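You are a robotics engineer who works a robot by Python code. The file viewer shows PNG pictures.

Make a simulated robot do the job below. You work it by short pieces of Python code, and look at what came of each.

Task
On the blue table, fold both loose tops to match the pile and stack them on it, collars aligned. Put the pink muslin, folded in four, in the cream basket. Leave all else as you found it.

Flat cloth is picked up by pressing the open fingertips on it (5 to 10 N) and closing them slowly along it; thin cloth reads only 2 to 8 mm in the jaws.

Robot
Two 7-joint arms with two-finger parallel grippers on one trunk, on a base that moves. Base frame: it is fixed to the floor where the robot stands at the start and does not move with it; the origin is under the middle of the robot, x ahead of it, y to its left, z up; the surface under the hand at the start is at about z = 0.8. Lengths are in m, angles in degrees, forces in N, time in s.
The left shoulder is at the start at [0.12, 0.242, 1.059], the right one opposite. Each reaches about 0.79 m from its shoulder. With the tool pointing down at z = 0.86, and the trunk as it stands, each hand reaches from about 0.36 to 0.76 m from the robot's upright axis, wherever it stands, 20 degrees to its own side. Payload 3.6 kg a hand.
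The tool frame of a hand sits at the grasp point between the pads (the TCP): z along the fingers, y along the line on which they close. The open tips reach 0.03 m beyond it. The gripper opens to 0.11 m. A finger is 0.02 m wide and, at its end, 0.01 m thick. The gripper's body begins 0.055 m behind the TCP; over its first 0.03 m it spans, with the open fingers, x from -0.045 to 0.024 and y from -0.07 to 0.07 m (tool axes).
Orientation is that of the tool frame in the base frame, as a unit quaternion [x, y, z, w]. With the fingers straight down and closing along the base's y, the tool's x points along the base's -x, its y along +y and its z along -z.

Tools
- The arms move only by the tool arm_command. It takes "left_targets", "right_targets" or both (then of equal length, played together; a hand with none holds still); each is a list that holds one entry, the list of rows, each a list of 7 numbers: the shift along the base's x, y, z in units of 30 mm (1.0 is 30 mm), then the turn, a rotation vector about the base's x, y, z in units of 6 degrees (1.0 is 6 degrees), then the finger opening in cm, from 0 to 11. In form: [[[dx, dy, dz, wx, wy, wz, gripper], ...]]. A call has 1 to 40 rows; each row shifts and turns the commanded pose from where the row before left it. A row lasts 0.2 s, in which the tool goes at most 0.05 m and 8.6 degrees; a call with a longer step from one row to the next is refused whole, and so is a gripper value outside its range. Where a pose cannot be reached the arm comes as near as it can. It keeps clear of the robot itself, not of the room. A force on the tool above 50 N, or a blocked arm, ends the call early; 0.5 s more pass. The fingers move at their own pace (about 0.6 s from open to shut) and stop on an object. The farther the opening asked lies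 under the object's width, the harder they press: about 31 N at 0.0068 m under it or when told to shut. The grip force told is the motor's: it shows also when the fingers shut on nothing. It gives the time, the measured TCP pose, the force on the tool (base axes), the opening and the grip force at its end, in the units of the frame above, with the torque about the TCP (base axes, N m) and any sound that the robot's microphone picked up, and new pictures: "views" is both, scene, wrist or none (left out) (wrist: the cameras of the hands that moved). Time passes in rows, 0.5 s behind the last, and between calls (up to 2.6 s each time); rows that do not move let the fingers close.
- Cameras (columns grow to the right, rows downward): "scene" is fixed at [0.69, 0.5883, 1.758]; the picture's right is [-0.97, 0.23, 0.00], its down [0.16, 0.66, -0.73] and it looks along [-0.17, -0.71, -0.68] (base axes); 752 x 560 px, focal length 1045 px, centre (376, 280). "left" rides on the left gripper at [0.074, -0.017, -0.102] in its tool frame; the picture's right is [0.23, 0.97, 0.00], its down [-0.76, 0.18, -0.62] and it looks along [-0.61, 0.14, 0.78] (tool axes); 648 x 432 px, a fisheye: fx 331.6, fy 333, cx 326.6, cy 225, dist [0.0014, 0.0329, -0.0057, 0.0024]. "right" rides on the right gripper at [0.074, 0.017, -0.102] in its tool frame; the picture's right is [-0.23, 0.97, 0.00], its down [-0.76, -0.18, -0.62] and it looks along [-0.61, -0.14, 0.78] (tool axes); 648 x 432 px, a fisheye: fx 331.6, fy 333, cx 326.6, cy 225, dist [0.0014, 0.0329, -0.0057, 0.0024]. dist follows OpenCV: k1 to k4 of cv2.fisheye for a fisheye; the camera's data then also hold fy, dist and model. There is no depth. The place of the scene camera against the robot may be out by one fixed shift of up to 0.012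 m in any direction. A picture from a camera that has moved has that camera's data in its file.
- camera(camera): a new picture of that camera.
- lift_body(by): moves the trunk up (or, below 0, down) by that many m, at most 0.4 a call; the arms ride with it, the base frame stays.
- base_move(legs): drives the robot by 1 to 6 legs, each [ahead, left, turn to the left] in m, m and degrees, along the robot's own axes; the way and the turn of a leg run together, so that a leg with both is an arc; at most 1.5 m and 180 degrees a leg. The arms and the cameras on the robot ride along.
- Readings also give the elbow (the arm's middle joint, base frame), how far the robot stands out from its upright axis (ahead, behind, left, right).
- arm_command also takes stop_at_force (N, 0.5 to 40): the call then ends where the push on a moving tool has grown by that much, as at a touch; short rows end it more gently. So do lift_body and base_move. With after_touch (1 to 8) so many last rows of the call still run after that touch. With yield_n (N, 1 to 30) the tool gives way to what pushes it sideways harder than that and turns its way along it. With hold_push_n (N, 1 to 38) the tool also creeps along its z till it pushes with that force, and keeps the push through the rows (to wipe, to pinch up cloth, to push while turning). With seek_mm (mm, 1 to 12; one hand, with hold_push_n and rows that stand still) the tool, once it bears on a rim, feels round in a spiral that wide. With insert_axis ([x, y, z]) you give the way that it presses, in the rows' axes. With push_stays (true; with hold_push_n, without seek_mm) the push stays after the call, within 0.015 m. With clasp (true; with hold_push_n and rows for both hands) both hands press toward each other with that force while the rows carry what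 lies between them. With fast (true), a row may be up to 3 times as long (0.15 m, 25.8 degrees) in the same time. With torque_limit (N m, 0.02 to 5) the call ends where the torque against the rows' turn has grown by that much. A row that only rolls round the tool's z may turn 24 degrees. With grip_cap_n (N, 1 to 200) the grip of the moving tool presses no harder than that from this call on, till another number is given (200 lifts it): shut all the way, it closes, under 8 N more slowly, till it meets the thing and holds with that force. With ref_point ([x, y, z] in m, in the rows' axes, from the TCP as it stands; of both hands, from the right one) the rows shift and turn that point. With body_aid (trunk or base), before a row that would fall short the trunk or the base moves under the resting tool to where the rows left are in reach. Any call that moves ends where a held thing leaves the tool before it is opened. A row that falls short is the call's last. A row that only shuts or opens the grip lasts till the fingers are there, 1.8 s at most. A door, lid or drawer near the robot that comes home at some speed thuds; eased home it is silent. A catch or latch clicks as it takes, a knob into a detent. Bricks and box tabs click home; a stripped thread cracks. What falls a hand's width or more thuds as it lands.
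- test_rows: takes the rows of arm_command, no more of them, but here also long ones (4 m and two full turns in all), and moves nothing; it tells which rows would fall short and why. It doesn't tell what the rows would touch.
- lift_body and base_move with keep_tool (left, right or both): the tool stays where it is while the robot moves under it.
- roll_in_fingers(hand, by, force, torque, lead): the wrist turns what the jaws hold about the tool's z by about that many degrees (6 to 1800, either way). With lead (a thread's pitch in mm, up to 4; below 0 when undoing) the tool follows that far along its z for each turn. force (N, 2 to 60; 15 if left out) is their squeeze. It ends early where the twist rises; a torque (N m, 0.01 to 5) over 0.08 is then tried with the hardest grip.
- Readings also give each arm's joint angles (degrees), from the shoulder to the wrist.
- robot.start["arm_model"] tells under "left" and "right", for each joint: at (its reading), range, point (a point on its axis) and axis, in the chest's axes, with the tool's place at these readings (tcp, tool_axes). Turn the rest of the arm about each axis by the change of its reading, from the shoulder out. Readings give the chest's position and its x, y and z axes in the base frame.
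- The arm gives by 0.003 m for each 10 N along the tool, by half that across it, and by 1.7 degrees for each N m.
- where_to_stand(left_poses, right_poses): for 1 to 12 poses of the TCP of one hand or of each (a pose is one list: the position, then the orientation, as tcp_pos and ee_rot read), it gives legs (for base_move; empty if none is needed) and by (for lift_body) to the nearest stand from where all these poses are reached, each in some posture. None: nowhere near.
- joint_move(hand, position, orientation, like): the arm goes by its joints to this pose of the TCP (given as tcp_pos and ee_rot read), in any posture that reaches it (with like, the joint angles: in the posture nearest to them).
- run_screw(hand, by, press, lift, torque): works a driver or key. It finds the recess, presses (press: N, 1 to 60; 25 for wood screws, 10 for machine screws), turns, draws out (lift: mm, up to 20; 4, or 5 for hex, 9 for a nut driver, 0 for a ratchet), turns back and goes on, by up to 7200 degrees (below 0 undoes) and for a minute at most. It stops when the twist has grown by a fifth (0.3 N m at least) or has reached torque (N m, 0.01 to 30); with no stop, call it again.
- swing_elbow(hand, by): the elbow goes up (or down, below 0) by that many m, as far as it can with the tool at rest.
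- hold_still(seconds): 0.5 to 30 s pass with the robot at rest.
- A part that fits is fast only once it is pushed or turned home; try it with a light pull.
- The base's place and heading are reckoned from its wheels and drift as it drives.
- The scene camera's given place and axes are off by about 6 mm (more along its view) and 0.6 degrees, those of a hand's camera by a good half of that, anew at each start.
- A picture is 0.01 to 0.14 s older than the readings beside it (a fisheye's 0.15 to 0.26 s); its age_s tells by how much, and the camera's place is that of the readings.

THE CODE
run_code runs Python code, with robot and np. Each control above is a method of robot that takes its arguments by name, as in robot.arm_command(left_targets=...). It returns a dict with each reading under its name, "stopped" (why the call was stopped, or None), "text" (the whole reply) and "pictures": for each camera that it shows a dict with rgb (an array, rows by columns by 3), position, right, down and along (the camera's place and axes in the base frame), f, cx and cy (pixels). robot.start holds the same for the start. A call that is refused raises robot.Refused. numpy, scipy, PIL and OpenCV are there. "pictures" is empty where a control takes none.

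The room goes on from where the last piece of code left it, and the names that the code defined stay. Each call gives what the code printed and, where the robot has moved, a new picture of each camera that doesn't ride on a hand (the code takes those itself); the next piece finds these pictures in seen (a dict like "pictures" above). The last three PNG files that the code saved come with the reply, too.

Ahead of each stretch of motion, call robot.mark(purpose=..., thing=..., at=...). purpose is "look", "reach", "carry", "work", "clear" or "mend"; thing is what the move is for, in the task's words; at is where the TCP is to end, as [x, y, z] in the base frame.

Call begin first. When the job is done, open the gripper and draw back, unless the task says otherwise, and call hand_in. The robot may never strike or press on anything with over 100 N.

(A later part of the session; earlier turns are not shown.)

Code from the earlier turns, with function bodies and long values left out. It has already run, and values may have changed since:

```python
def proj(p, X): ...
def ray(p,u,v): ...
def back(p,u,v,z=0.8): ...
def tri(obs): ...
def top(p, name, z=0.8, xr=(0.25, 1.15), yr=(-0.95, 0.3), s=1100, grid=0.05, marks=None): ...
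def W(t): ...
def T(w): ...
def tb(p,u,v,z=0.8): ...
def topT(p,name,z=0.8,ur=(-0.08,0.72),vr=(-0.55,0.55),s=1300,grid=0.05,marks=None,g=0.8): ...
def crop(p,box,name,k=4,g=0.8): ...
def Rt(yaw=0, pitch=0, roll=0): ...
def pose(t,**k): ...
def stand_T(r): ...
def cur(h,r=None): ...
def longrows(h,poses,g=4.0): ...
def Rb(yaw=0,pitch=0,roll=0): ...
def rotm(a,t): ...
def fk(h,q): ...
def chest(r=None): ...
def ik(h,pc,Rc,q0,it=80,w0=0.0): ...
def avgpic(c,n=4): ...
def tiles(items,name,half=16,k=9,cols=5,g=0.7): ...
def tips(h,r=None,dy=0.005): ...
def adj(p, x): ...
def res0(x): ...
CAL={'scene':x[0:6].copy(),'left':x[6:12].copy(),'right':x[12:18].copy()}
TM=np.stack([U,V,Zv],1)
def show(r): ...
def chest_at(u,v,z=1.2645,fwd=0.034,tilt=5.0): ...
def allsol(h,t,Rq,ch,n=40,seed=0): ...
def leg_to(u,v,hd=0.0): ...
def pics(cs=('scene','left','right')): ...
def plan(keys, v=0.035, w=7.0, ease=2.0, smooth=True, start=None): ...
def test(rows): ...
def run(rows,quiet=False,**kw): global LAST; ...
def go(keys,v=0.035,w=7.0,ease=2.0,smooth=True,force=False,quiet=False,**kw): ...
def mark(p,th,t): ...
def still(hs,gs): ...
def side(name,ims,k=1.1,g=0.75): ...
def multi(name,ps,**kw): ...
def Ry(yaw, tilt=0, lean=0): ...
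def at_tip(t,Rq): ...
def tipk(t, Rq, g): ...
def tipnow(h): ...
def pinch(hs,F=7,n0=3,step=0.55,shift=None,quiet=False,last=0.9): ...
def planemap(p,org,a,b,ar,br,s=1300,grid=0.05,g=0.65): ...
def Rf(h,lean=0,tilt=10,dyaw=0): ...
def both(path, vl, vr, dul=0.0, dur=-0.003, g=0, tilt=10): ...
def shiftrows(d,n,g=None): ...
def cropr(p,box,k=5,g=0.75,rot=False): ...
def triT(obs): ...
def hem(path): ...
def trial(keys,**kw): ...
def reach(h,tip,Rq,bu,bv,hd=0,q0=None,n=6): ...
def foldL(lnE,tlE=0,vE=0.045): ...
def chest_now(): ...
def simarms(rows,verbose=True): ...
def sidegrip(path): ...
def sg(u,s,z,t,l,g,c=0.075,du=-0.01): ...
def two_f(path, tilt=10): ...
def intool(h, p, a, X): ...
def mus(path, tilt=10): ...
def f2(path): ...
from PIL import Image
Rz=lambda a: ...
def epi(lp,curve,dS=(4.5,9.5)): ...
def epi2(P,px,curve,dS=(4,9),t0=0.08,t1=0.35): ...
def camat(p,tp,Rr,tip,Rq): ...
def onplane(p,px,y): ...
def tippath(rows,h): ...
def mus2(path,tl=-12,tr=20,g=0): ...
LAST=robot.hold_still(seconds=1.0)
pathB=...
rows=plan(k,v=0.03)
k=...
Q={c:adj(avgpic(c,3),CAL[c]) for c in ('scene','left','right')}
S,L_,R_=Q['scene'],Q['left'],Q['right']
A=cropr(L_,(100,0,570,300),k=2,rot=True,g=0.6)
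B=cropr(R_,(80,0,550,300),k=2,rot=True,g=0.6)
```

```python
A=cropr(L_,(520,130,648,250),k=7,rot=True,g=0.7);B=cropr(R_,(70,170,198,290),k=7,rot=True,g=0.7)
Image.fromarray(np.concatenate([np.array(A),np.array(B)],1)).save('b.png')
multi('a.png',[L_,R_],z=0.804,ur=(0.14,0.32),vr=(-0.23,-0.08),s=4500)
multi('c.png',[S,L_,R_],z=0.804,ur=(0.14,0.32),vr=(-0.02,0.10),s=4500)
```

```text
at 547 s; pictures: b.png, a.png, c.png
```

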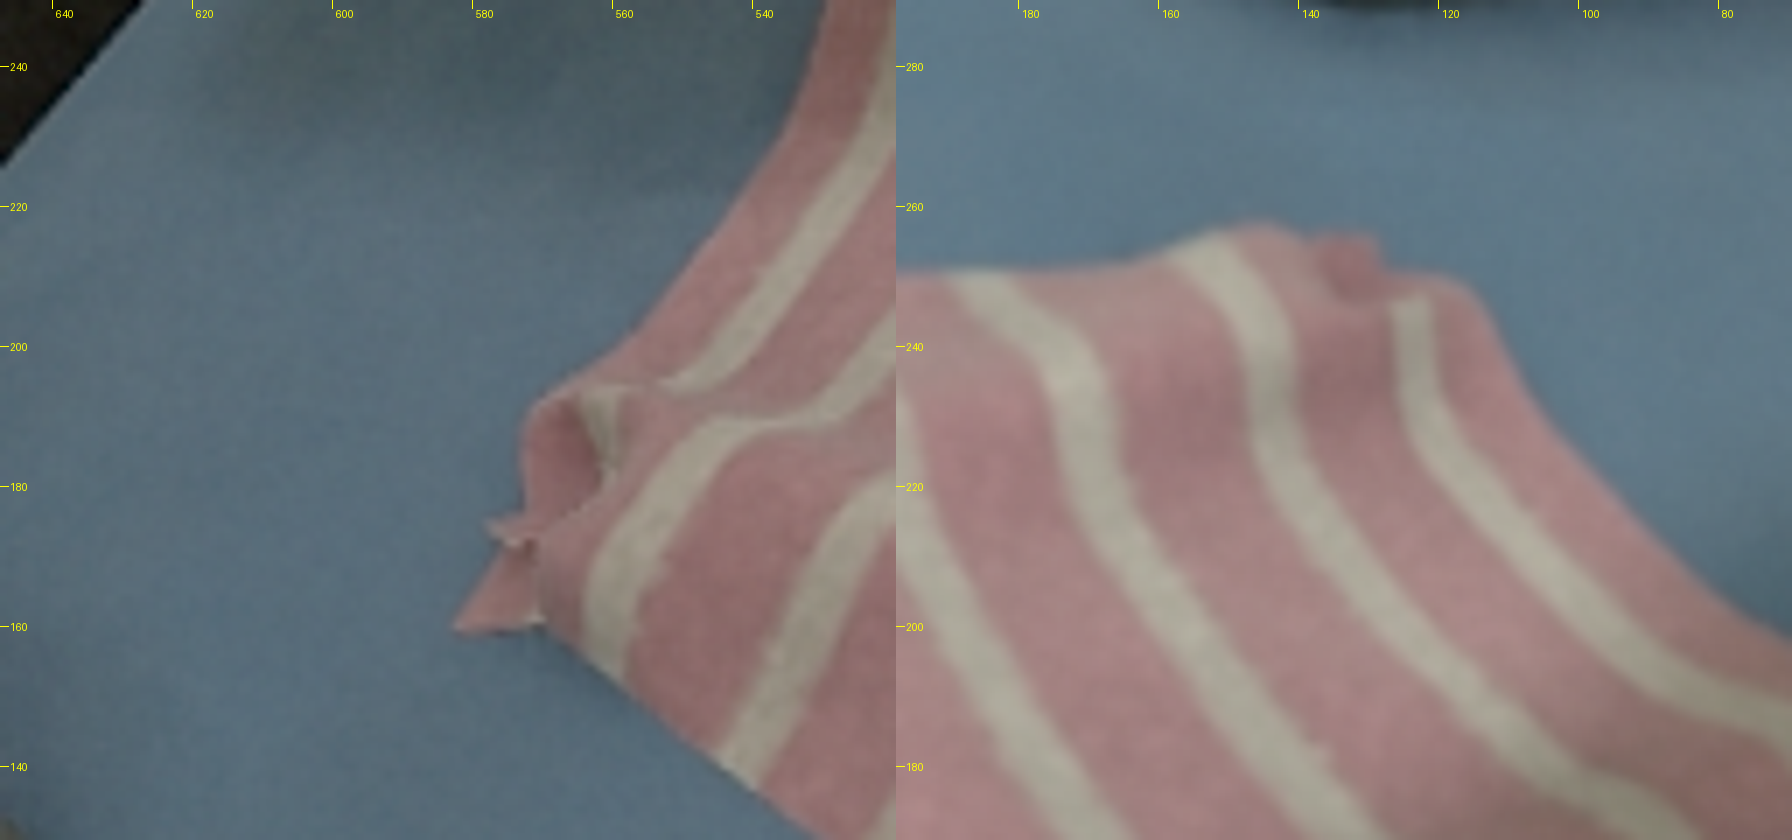

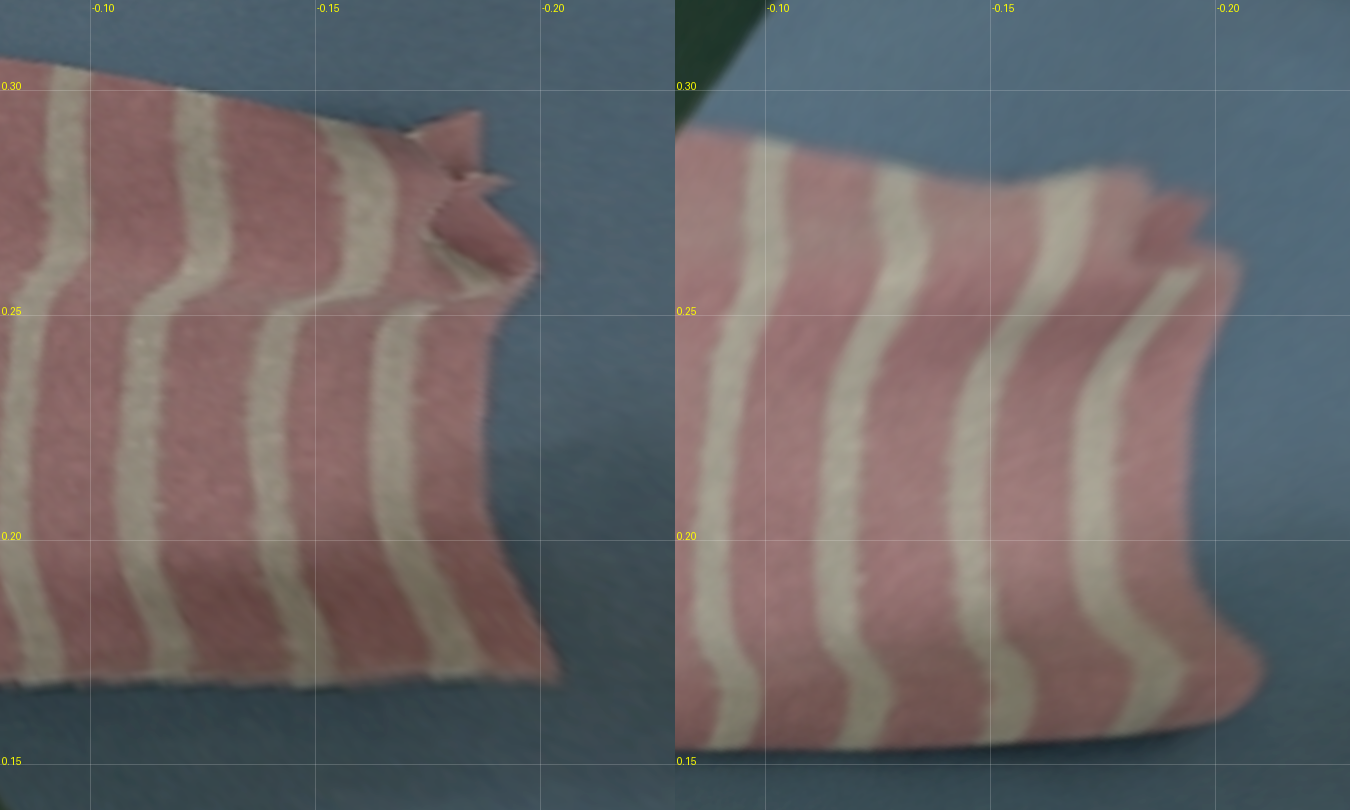

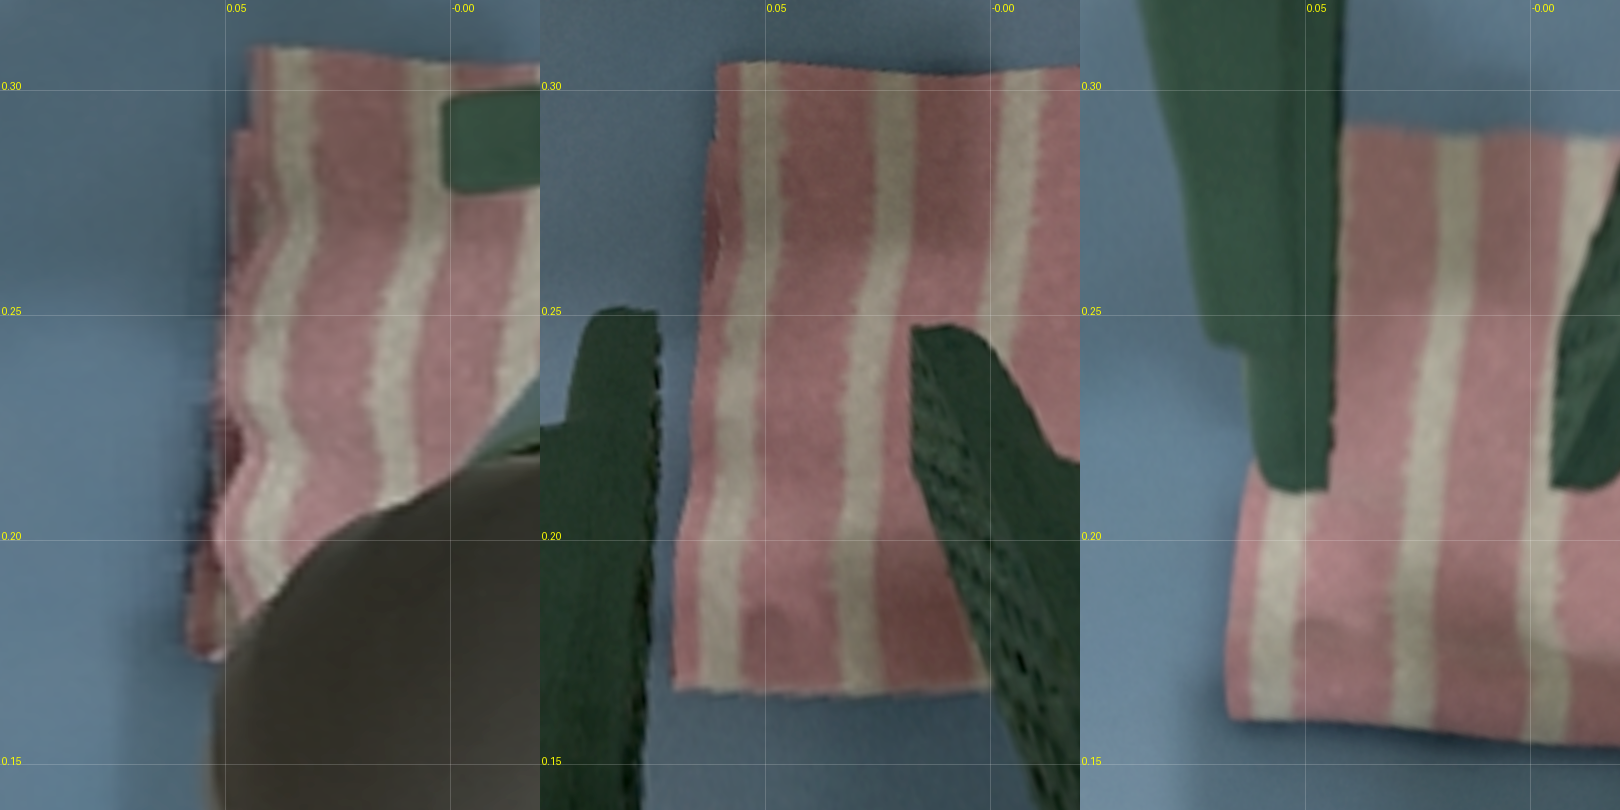

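```python
k={'right':[tipk([0.174,0.050,0.835],Ry(0,12,-2),3.0),tipk([0.174,0.052,0.809],Ry(0,12,-2),3.0)],
   'left':[tipk([0.276,0.060,0.855],Ry(-180,3,6),3.4),tipk([0.276,0.058,0.838],Ry(-180,3,6),3.4)]}
simarms(plan(k,v=0.02))
go(k,v=0.02,quiet=True)
Q=pics(('left','right'));L_,R_=Q['left'],Q['right']
A=cropr(L_,(180,20,470,300),k=3,rot=True,g=0.6);B=cropr(R_,(180,20,470,300),k=3,rot=True,g=0.6)
Image.fromarray(np.concatenate([np.array(A),np.array(B)],1)).save('b.png')
multi('c.png',[L_,R_],z=0.804,ur=(0.14,0.32),vr=(-0.02,0.10),s=4500)
```

```text
min arm-arm 0.112 at row 3 [0.28 0.06 0.89] [0.17 0.05 0.87]
test 6 rows (x1): every row is in reach
at 549 s; pictures: scene, b.png, c.png
```

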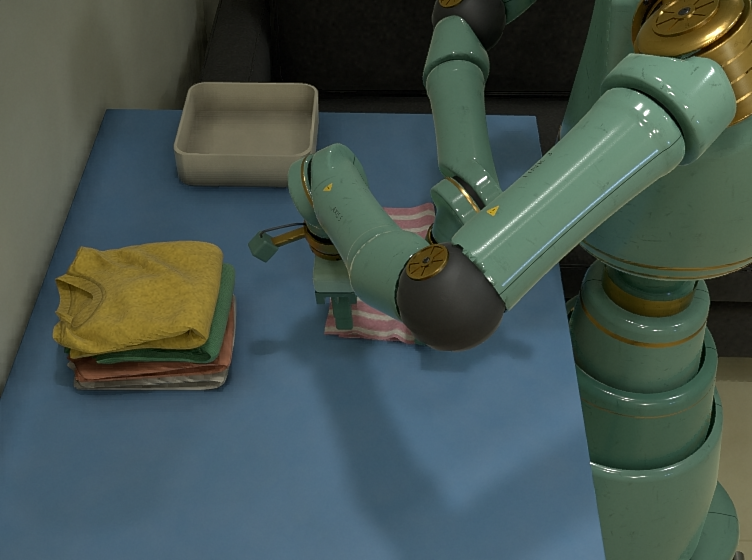

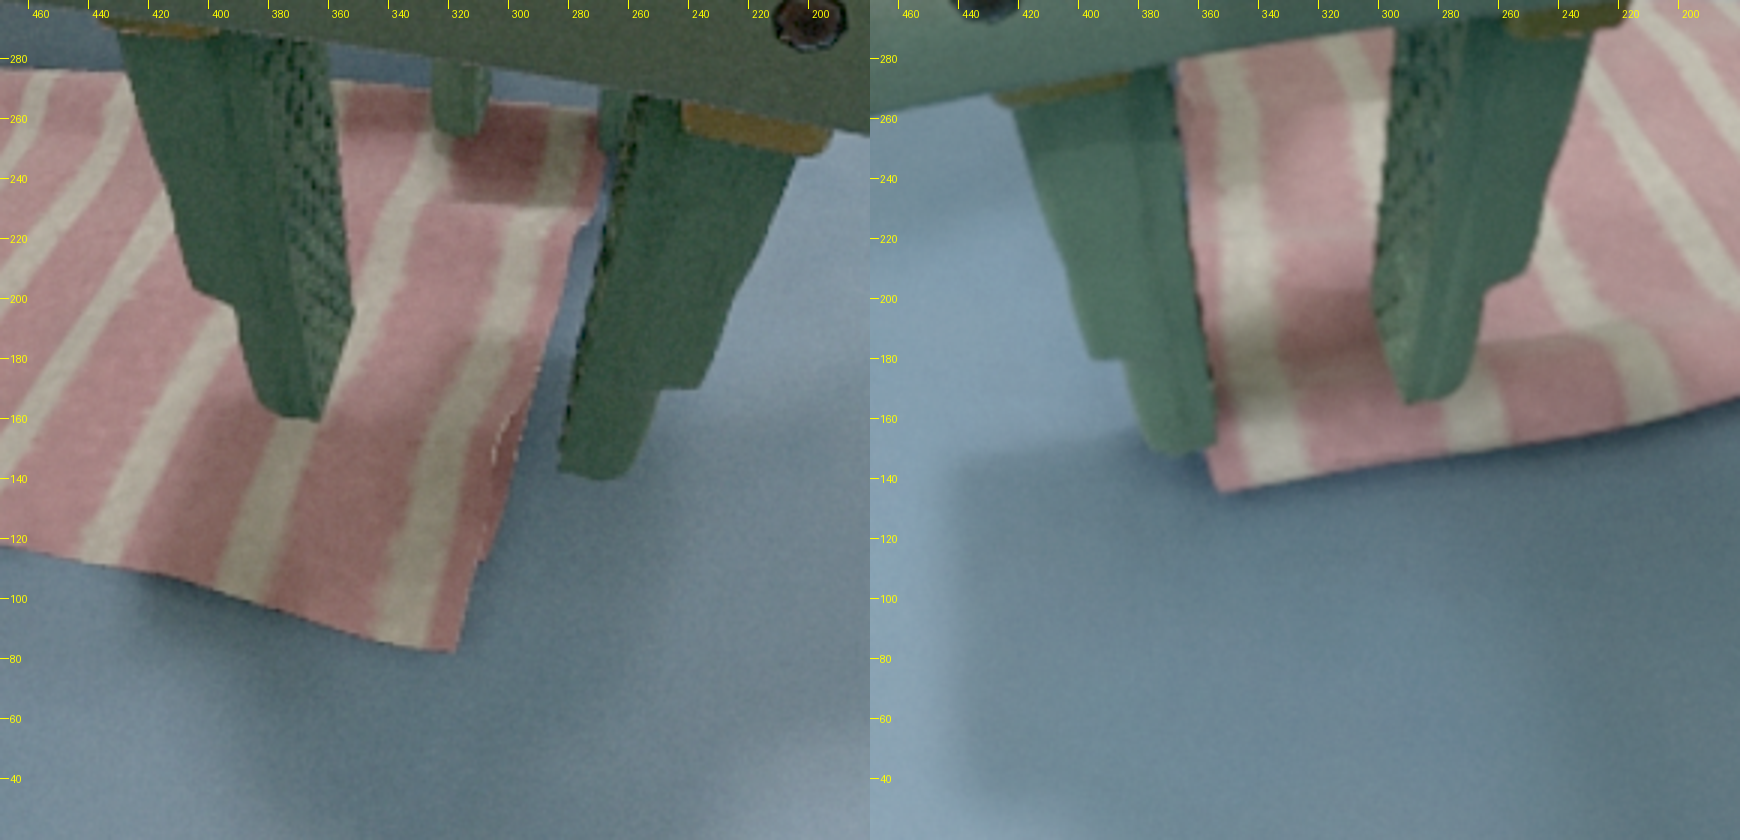

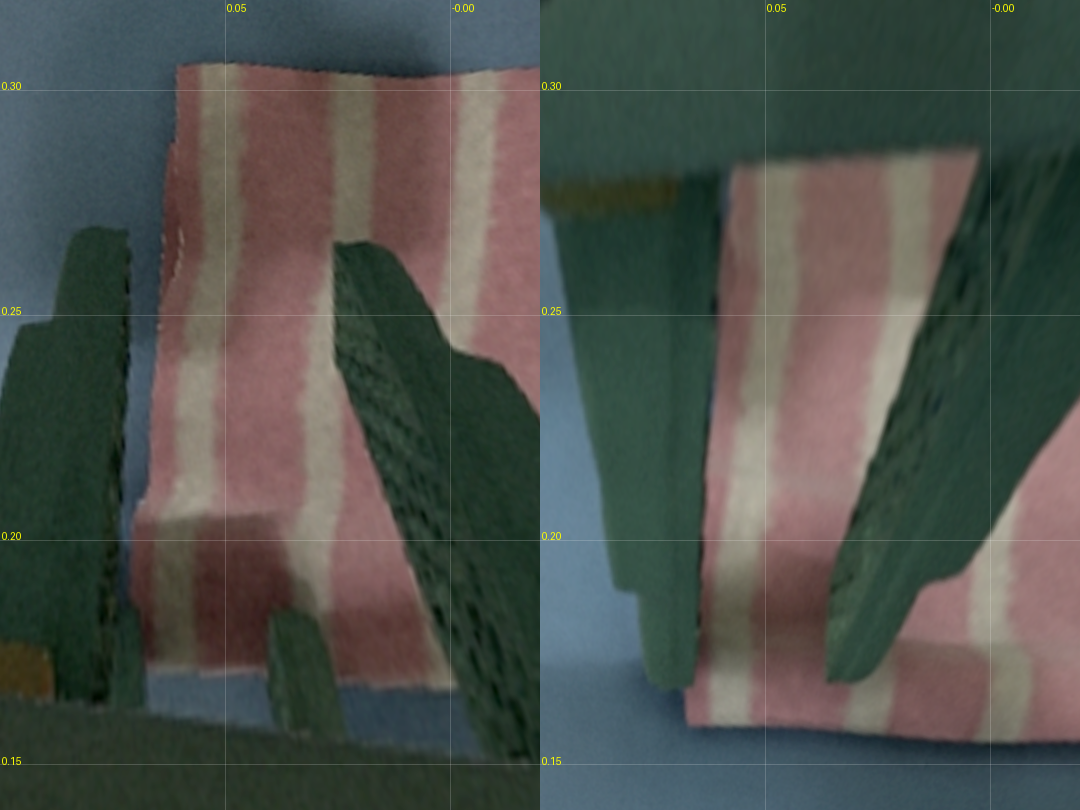

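```python
run({'right':[[*map(float,TM@np.array([0,0.0025,0])/0.03),0,0,0,3.0]]},quiet=True)
r=pinch(['right'],F=7,quiet=True)
Q=pics(('left','right'));L_,R_=Q['left'],Q['right']
A=cropr(L_,(180,20,470,300),k=3,rot=True,g=0.6);B=cropr(R_,(180,20,470,300),k=3,rot=True,g=0.6)
Image.fromarray(np.concatenate([np.array(A),np.array(B)],1)).save('b.png')
```

```text
{'right': (0.0023, 17.7, array([0.176 , 0.0546, 0.8021]))}
at 553 s; pictures: scene, b.png
```

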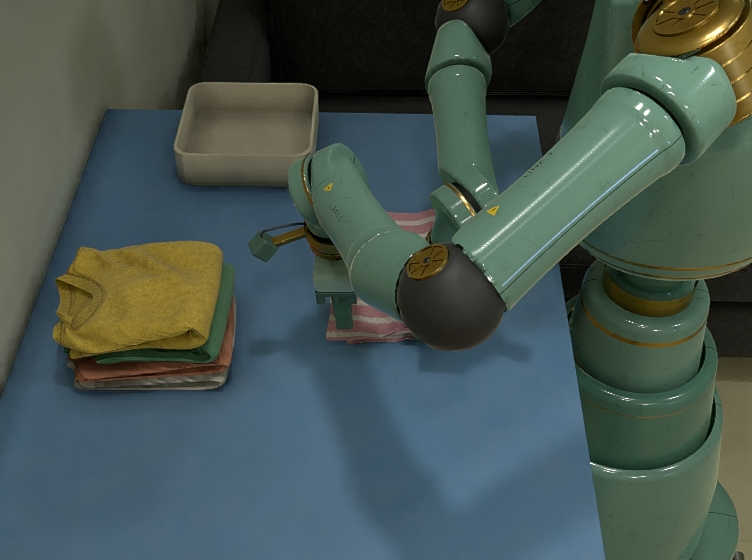

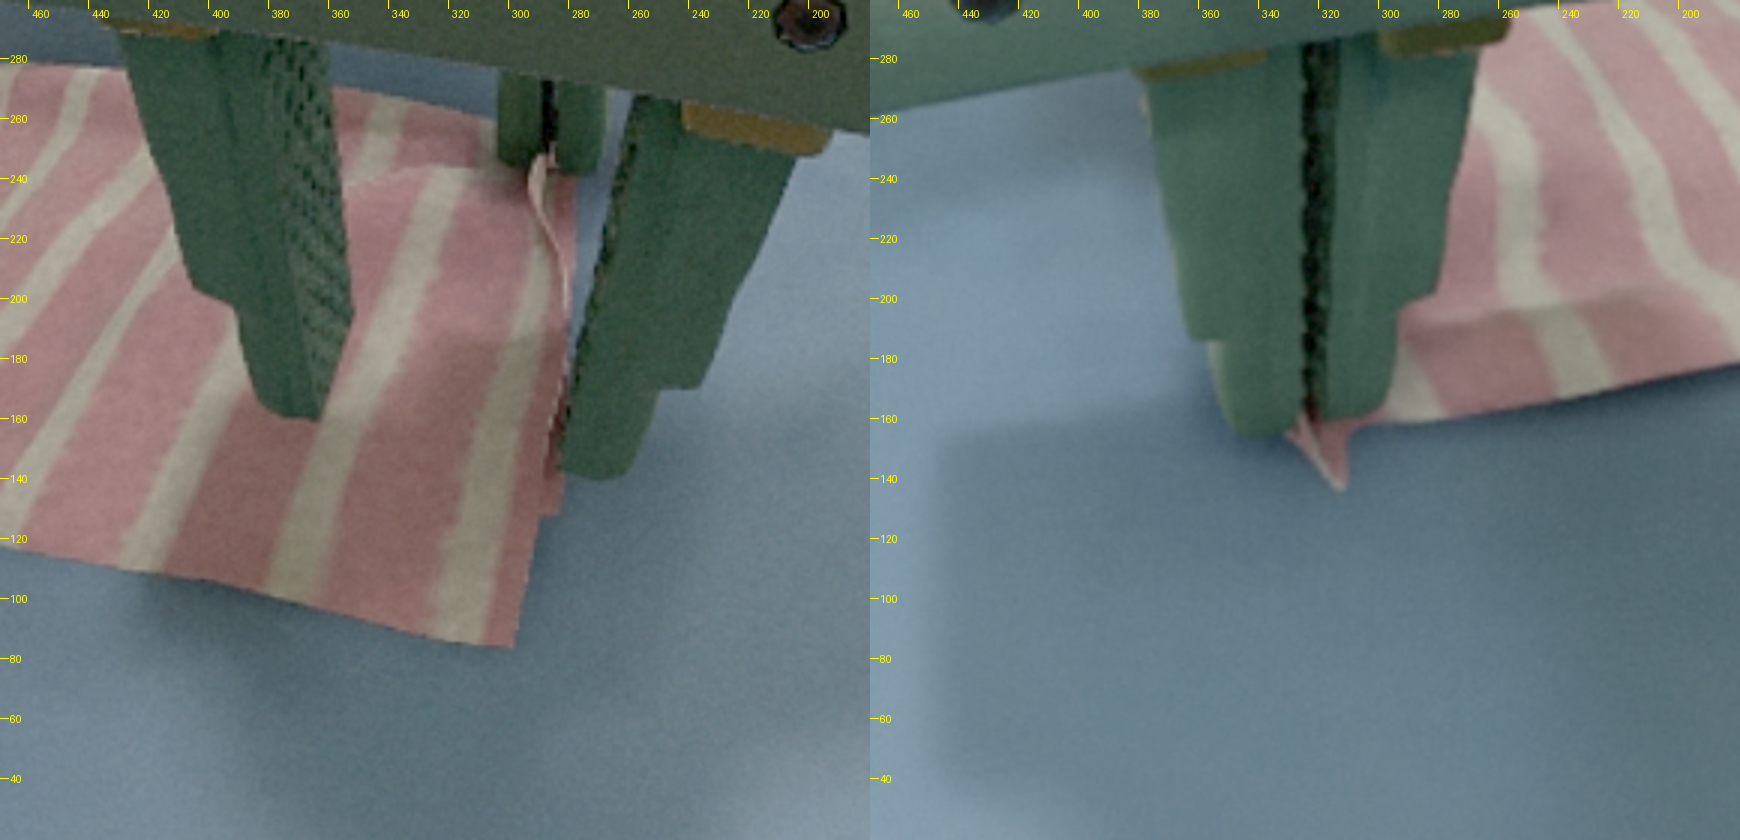

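```python
print(tb(L_,282.5,128,0.802),tb(L_,281,160,0.802),tb(L_,298,84,0.804))
k={'right':[tipk([0.176,0.0555,0.818],Ry(0,12,-2),0)],'left':[tipk([0.275,0.063,0.816],Ry(-180,3,6),3.4)]}
go(k,v=0.012,quiet=True);print(LAST['right_grip_width'])
Q=pics();S,L_,R_=Q['scene'],Q['left'],Q['right']
A=cropr(L_,(180,20,470,300),k=3,rot=True,g=0.6);B=cropr(R_,(180,20,470,300),k=3,rot=True,g=0.6)
Image.fromarray(np.concatenate([np.array(A),np.array(B)],1)).save('b.png')
cropr(S,(310,280,450,370),k=8).save('a.png')
multi('c.png',[L_],z=0.802,ur=(0.17,0.32),vr=(-0.0,0.11),s=5000)
```

```text
[0.2762 0.0734 0.802 ] [0.2562 0.0712 0.802 ] [0.3025 0.07   0.804 ]
test 4 rows (x1): every row is in reach
0.002
at 554 s; pictures: scene, b.png, a.png, c.png
```

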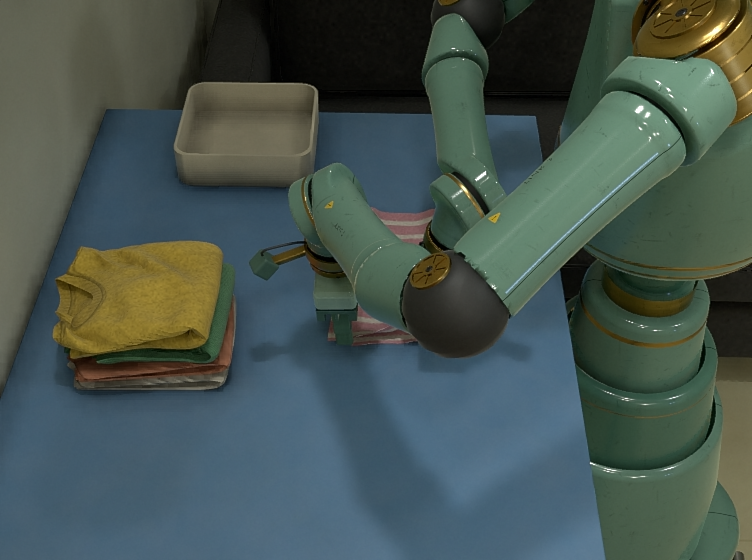

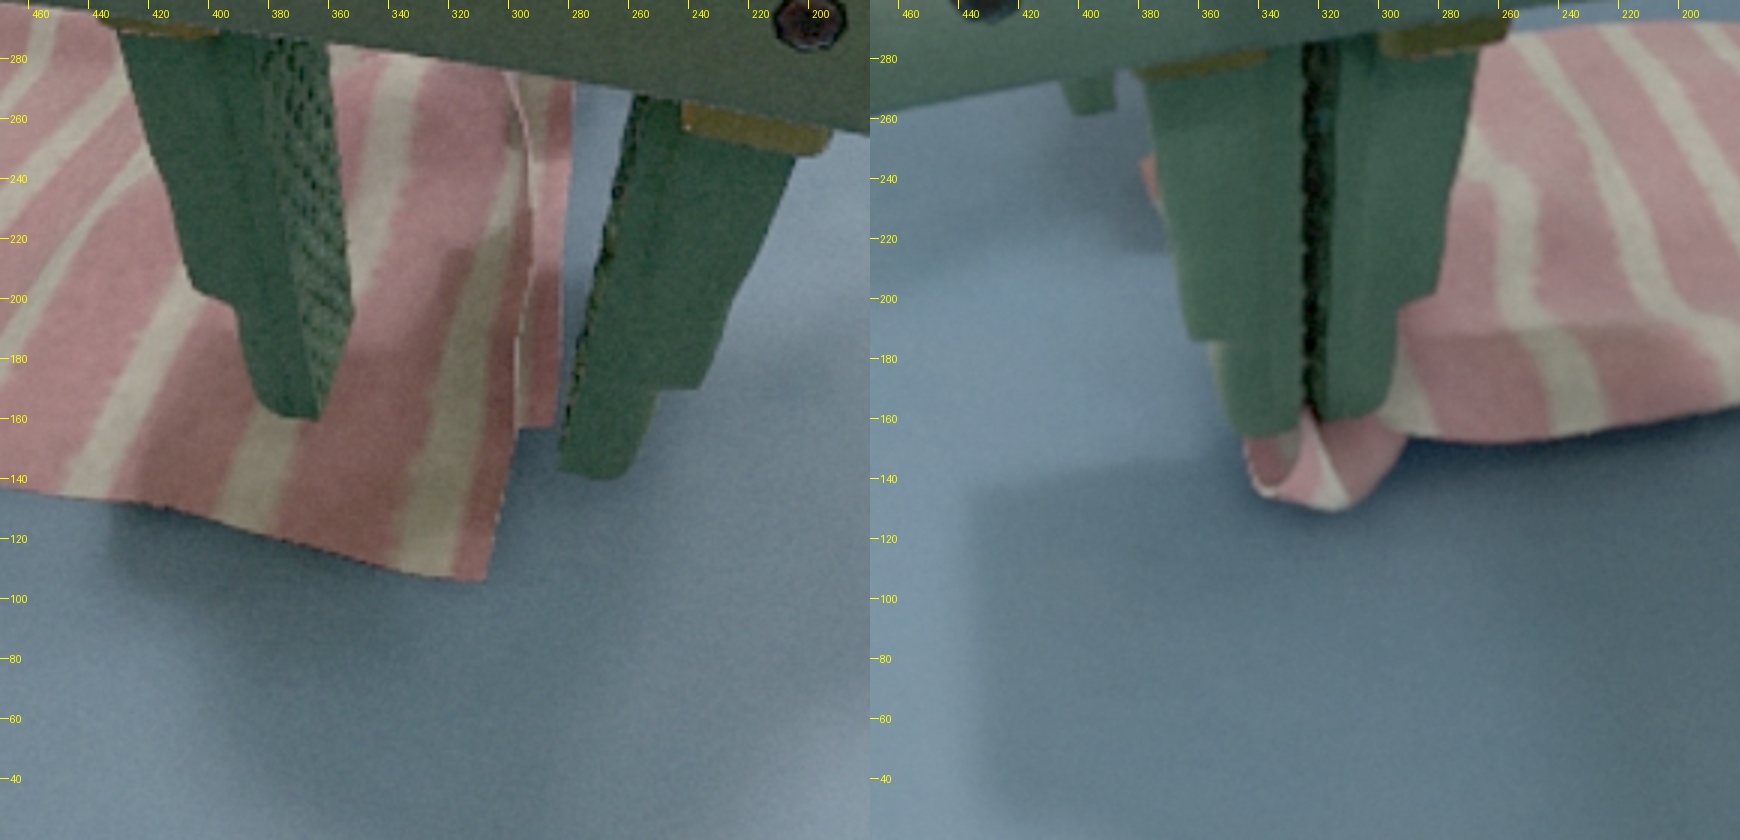

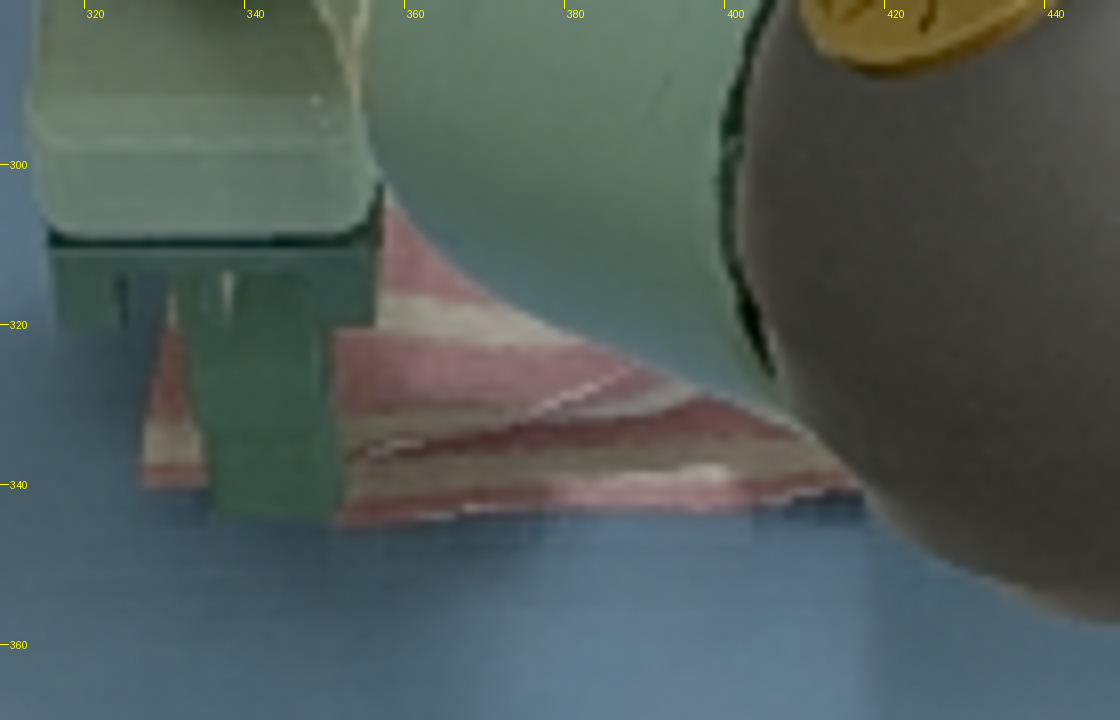

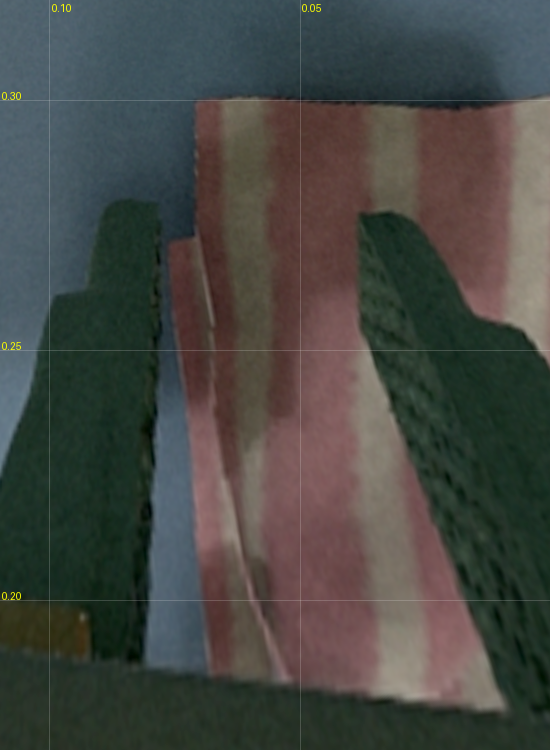

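```python
def f3(path,uL=0.258,uR=0.152):
    return {'left':[tipk([uL,vl,z],Ry(-180,5,-ln),g) for vl,vr,z,ln,g in path],'right':[tipk([uR,vr,z],Ry(0,10,ln+2),g) for vl,vr,z,ln,g in path]}
pathC=[(0.06,0.0555,0.818,-5,0),(0.045,0.042,0.86,-8,0),(0.0,-0.002,0.895,-4,0),(-0.06,-0.062,0.905,6,0),(-0.12,-0.122,0.89,18,0),(-0.165,-0.167,0.85,28,0),(-0.18,-0.182,0.818,33,0)]
k=f3(pathC);rows=plan(k,v=0.02);simarms(rows);test(rows)
import __main__
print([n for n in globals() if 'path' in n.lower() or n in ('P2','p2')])
```

```text
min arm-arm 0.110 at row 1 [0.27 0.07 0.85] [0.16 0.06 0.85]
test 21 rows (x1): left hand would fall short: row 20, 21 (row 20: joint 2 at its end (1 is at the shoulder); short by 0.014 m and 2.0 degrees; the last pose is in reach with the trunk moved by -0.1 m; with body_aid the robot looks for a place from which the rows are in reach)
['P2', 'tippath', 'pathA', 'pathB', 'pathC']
at 554 s; pictures: scene
```

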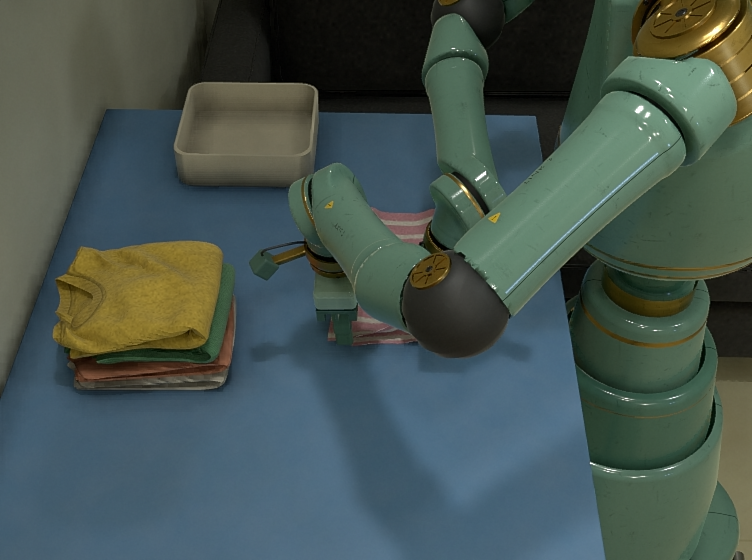

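```python
mark('work','pink muslin',[0.153,0.057,0.816])
go({'right':[tipk([0.153,0.057,0.816],Ry(0,11,-2),0)]},v=0.008,quiet=True);print(LAST['right_grip_width'])
Q=pics();S,L_,R_=Q['scene'],Q['left'],Q['right']
A=cropr(L_,(180,20,570,300),k=2,rot=True,g=0.6);B=cropr(R_,(80,20,470,300),k=2,rot=True,g=0.6)
Image.fromarray(np.concatenate([np.array(A),np.array(B)],1)).save('b.png')
cropr(S,(310,280,450,370),k=8).save('a.png')
multi('c.png',[L_,R_],z=0.803,ur=(0.12,0.32),vr=(-0.22,0.11),s=2500)
```

```text
test 5 rows (x1): every row is in reach
0.002
at 555 s; pictures: scene, b.png, a.png, c.png
```

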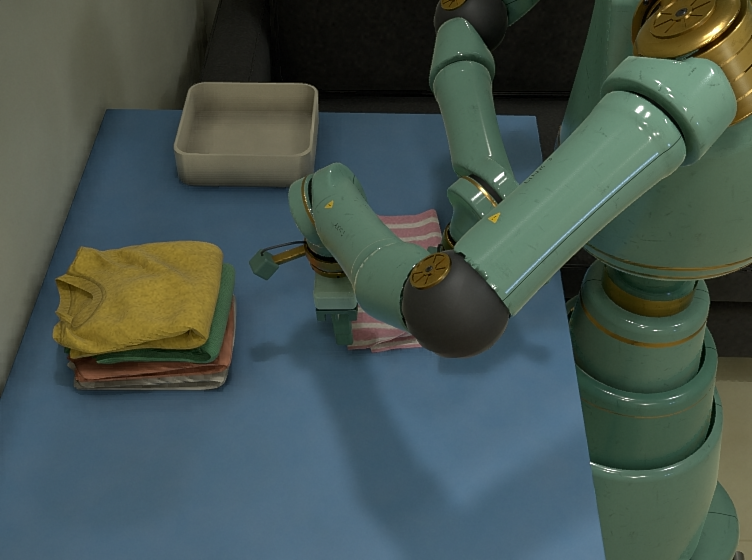

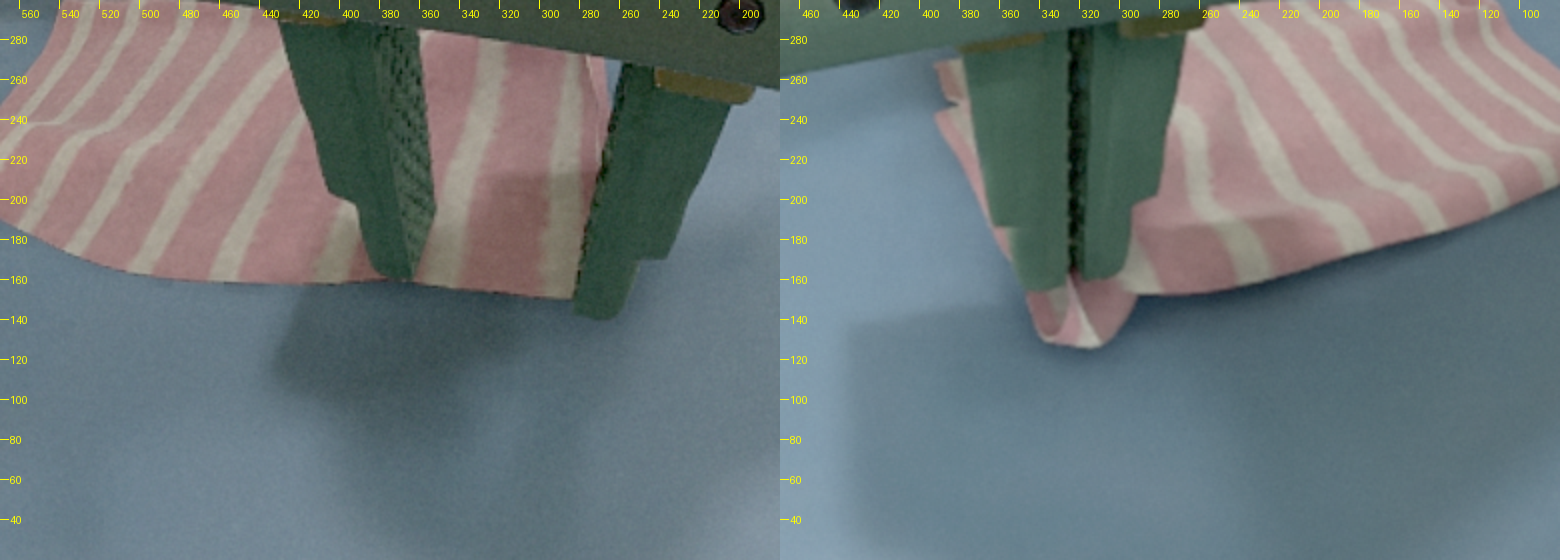

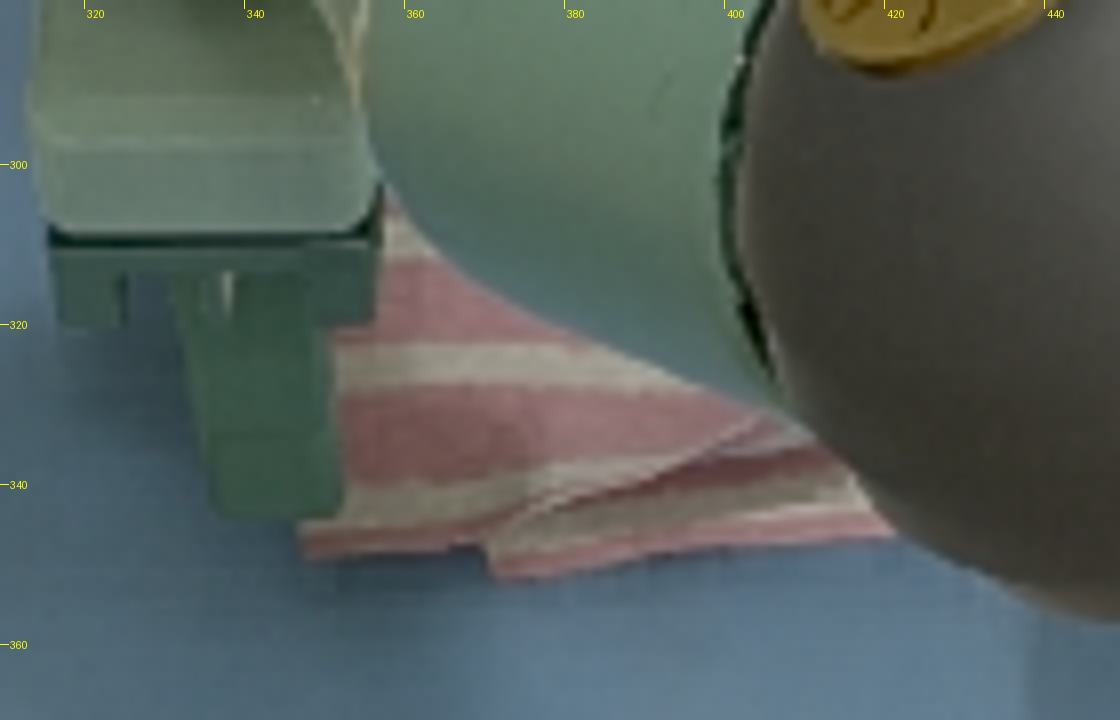

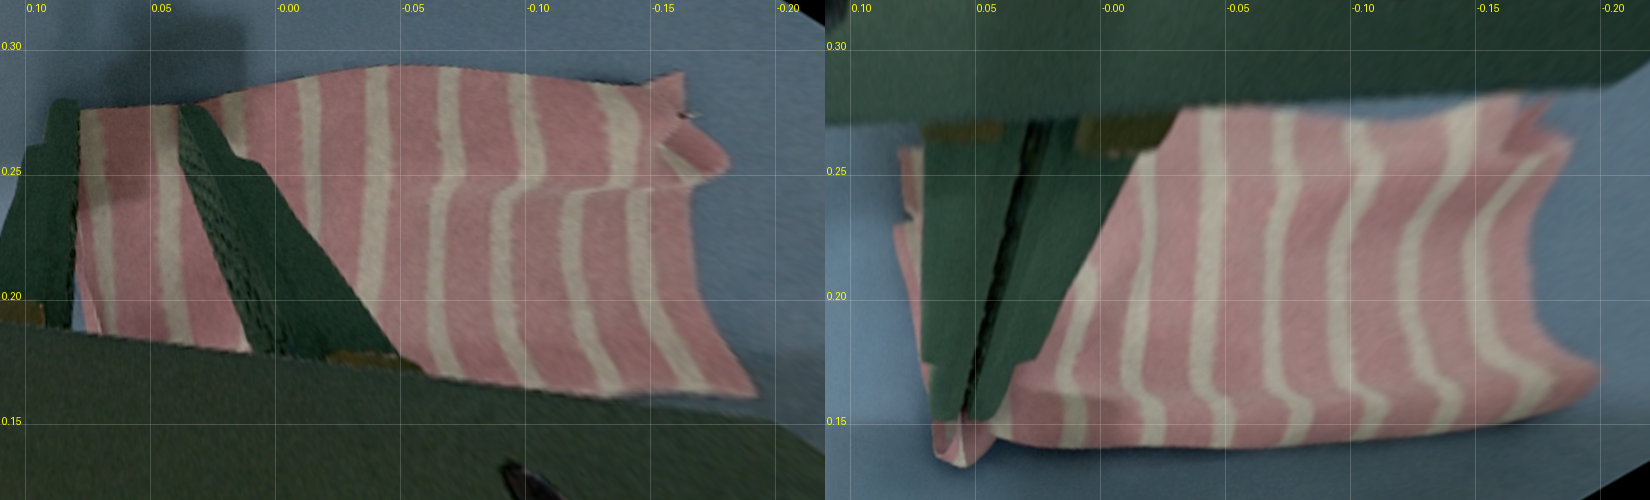

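```python
print(tb(S,347,349.5,0.804),tb(S,371,351.5,0.802),tb(S,372,345.5,0.804),tb(S,400,347,0.802))
mark('mend','pink muslin',[0.236,0.10,0.803])
k={'left':[tipk([0.262,0.085,0.822],Ry(-180,8,2),2.2),tipk([0.238,0.104,0.815],Ry(-180,13,-4),1.3)]}
simarms(plan(k,v=0.015))
go(k,v=0.015,quiet=True)
Q=pics();S,L_,R_=Q['scene'],Q['left'],Q['right']
A=cropr(L_,(250,60,500,300),k=4,rot=True,g=0.6);B=cropr(R_,(300,60,500,300),k=4,rot=True,g=0.6)
Image.fromarray(np.concatenate([np.array(A),np.array(B)],1)).save('b.png')
multi('c.png',[L_,R_,S],z=0.802,ur=(0.17,0.30),vr=(0.03,0.13),s=5500,grid=0.01)
```

```text
[0.2791 0.0696 0.804 ] [0.2493 0.0703 0.802 ] [0.2483 0.062  0.804 ] [0.2135 0.0618 0.802 ]
min arm-arm 0.108 at row 6 [0.24 0.1  0.84] [0.15 0.06 0.84]
test 6 rows (x1): every row is in reach
at 558 s; pictures: scene, b.png, c.png
```

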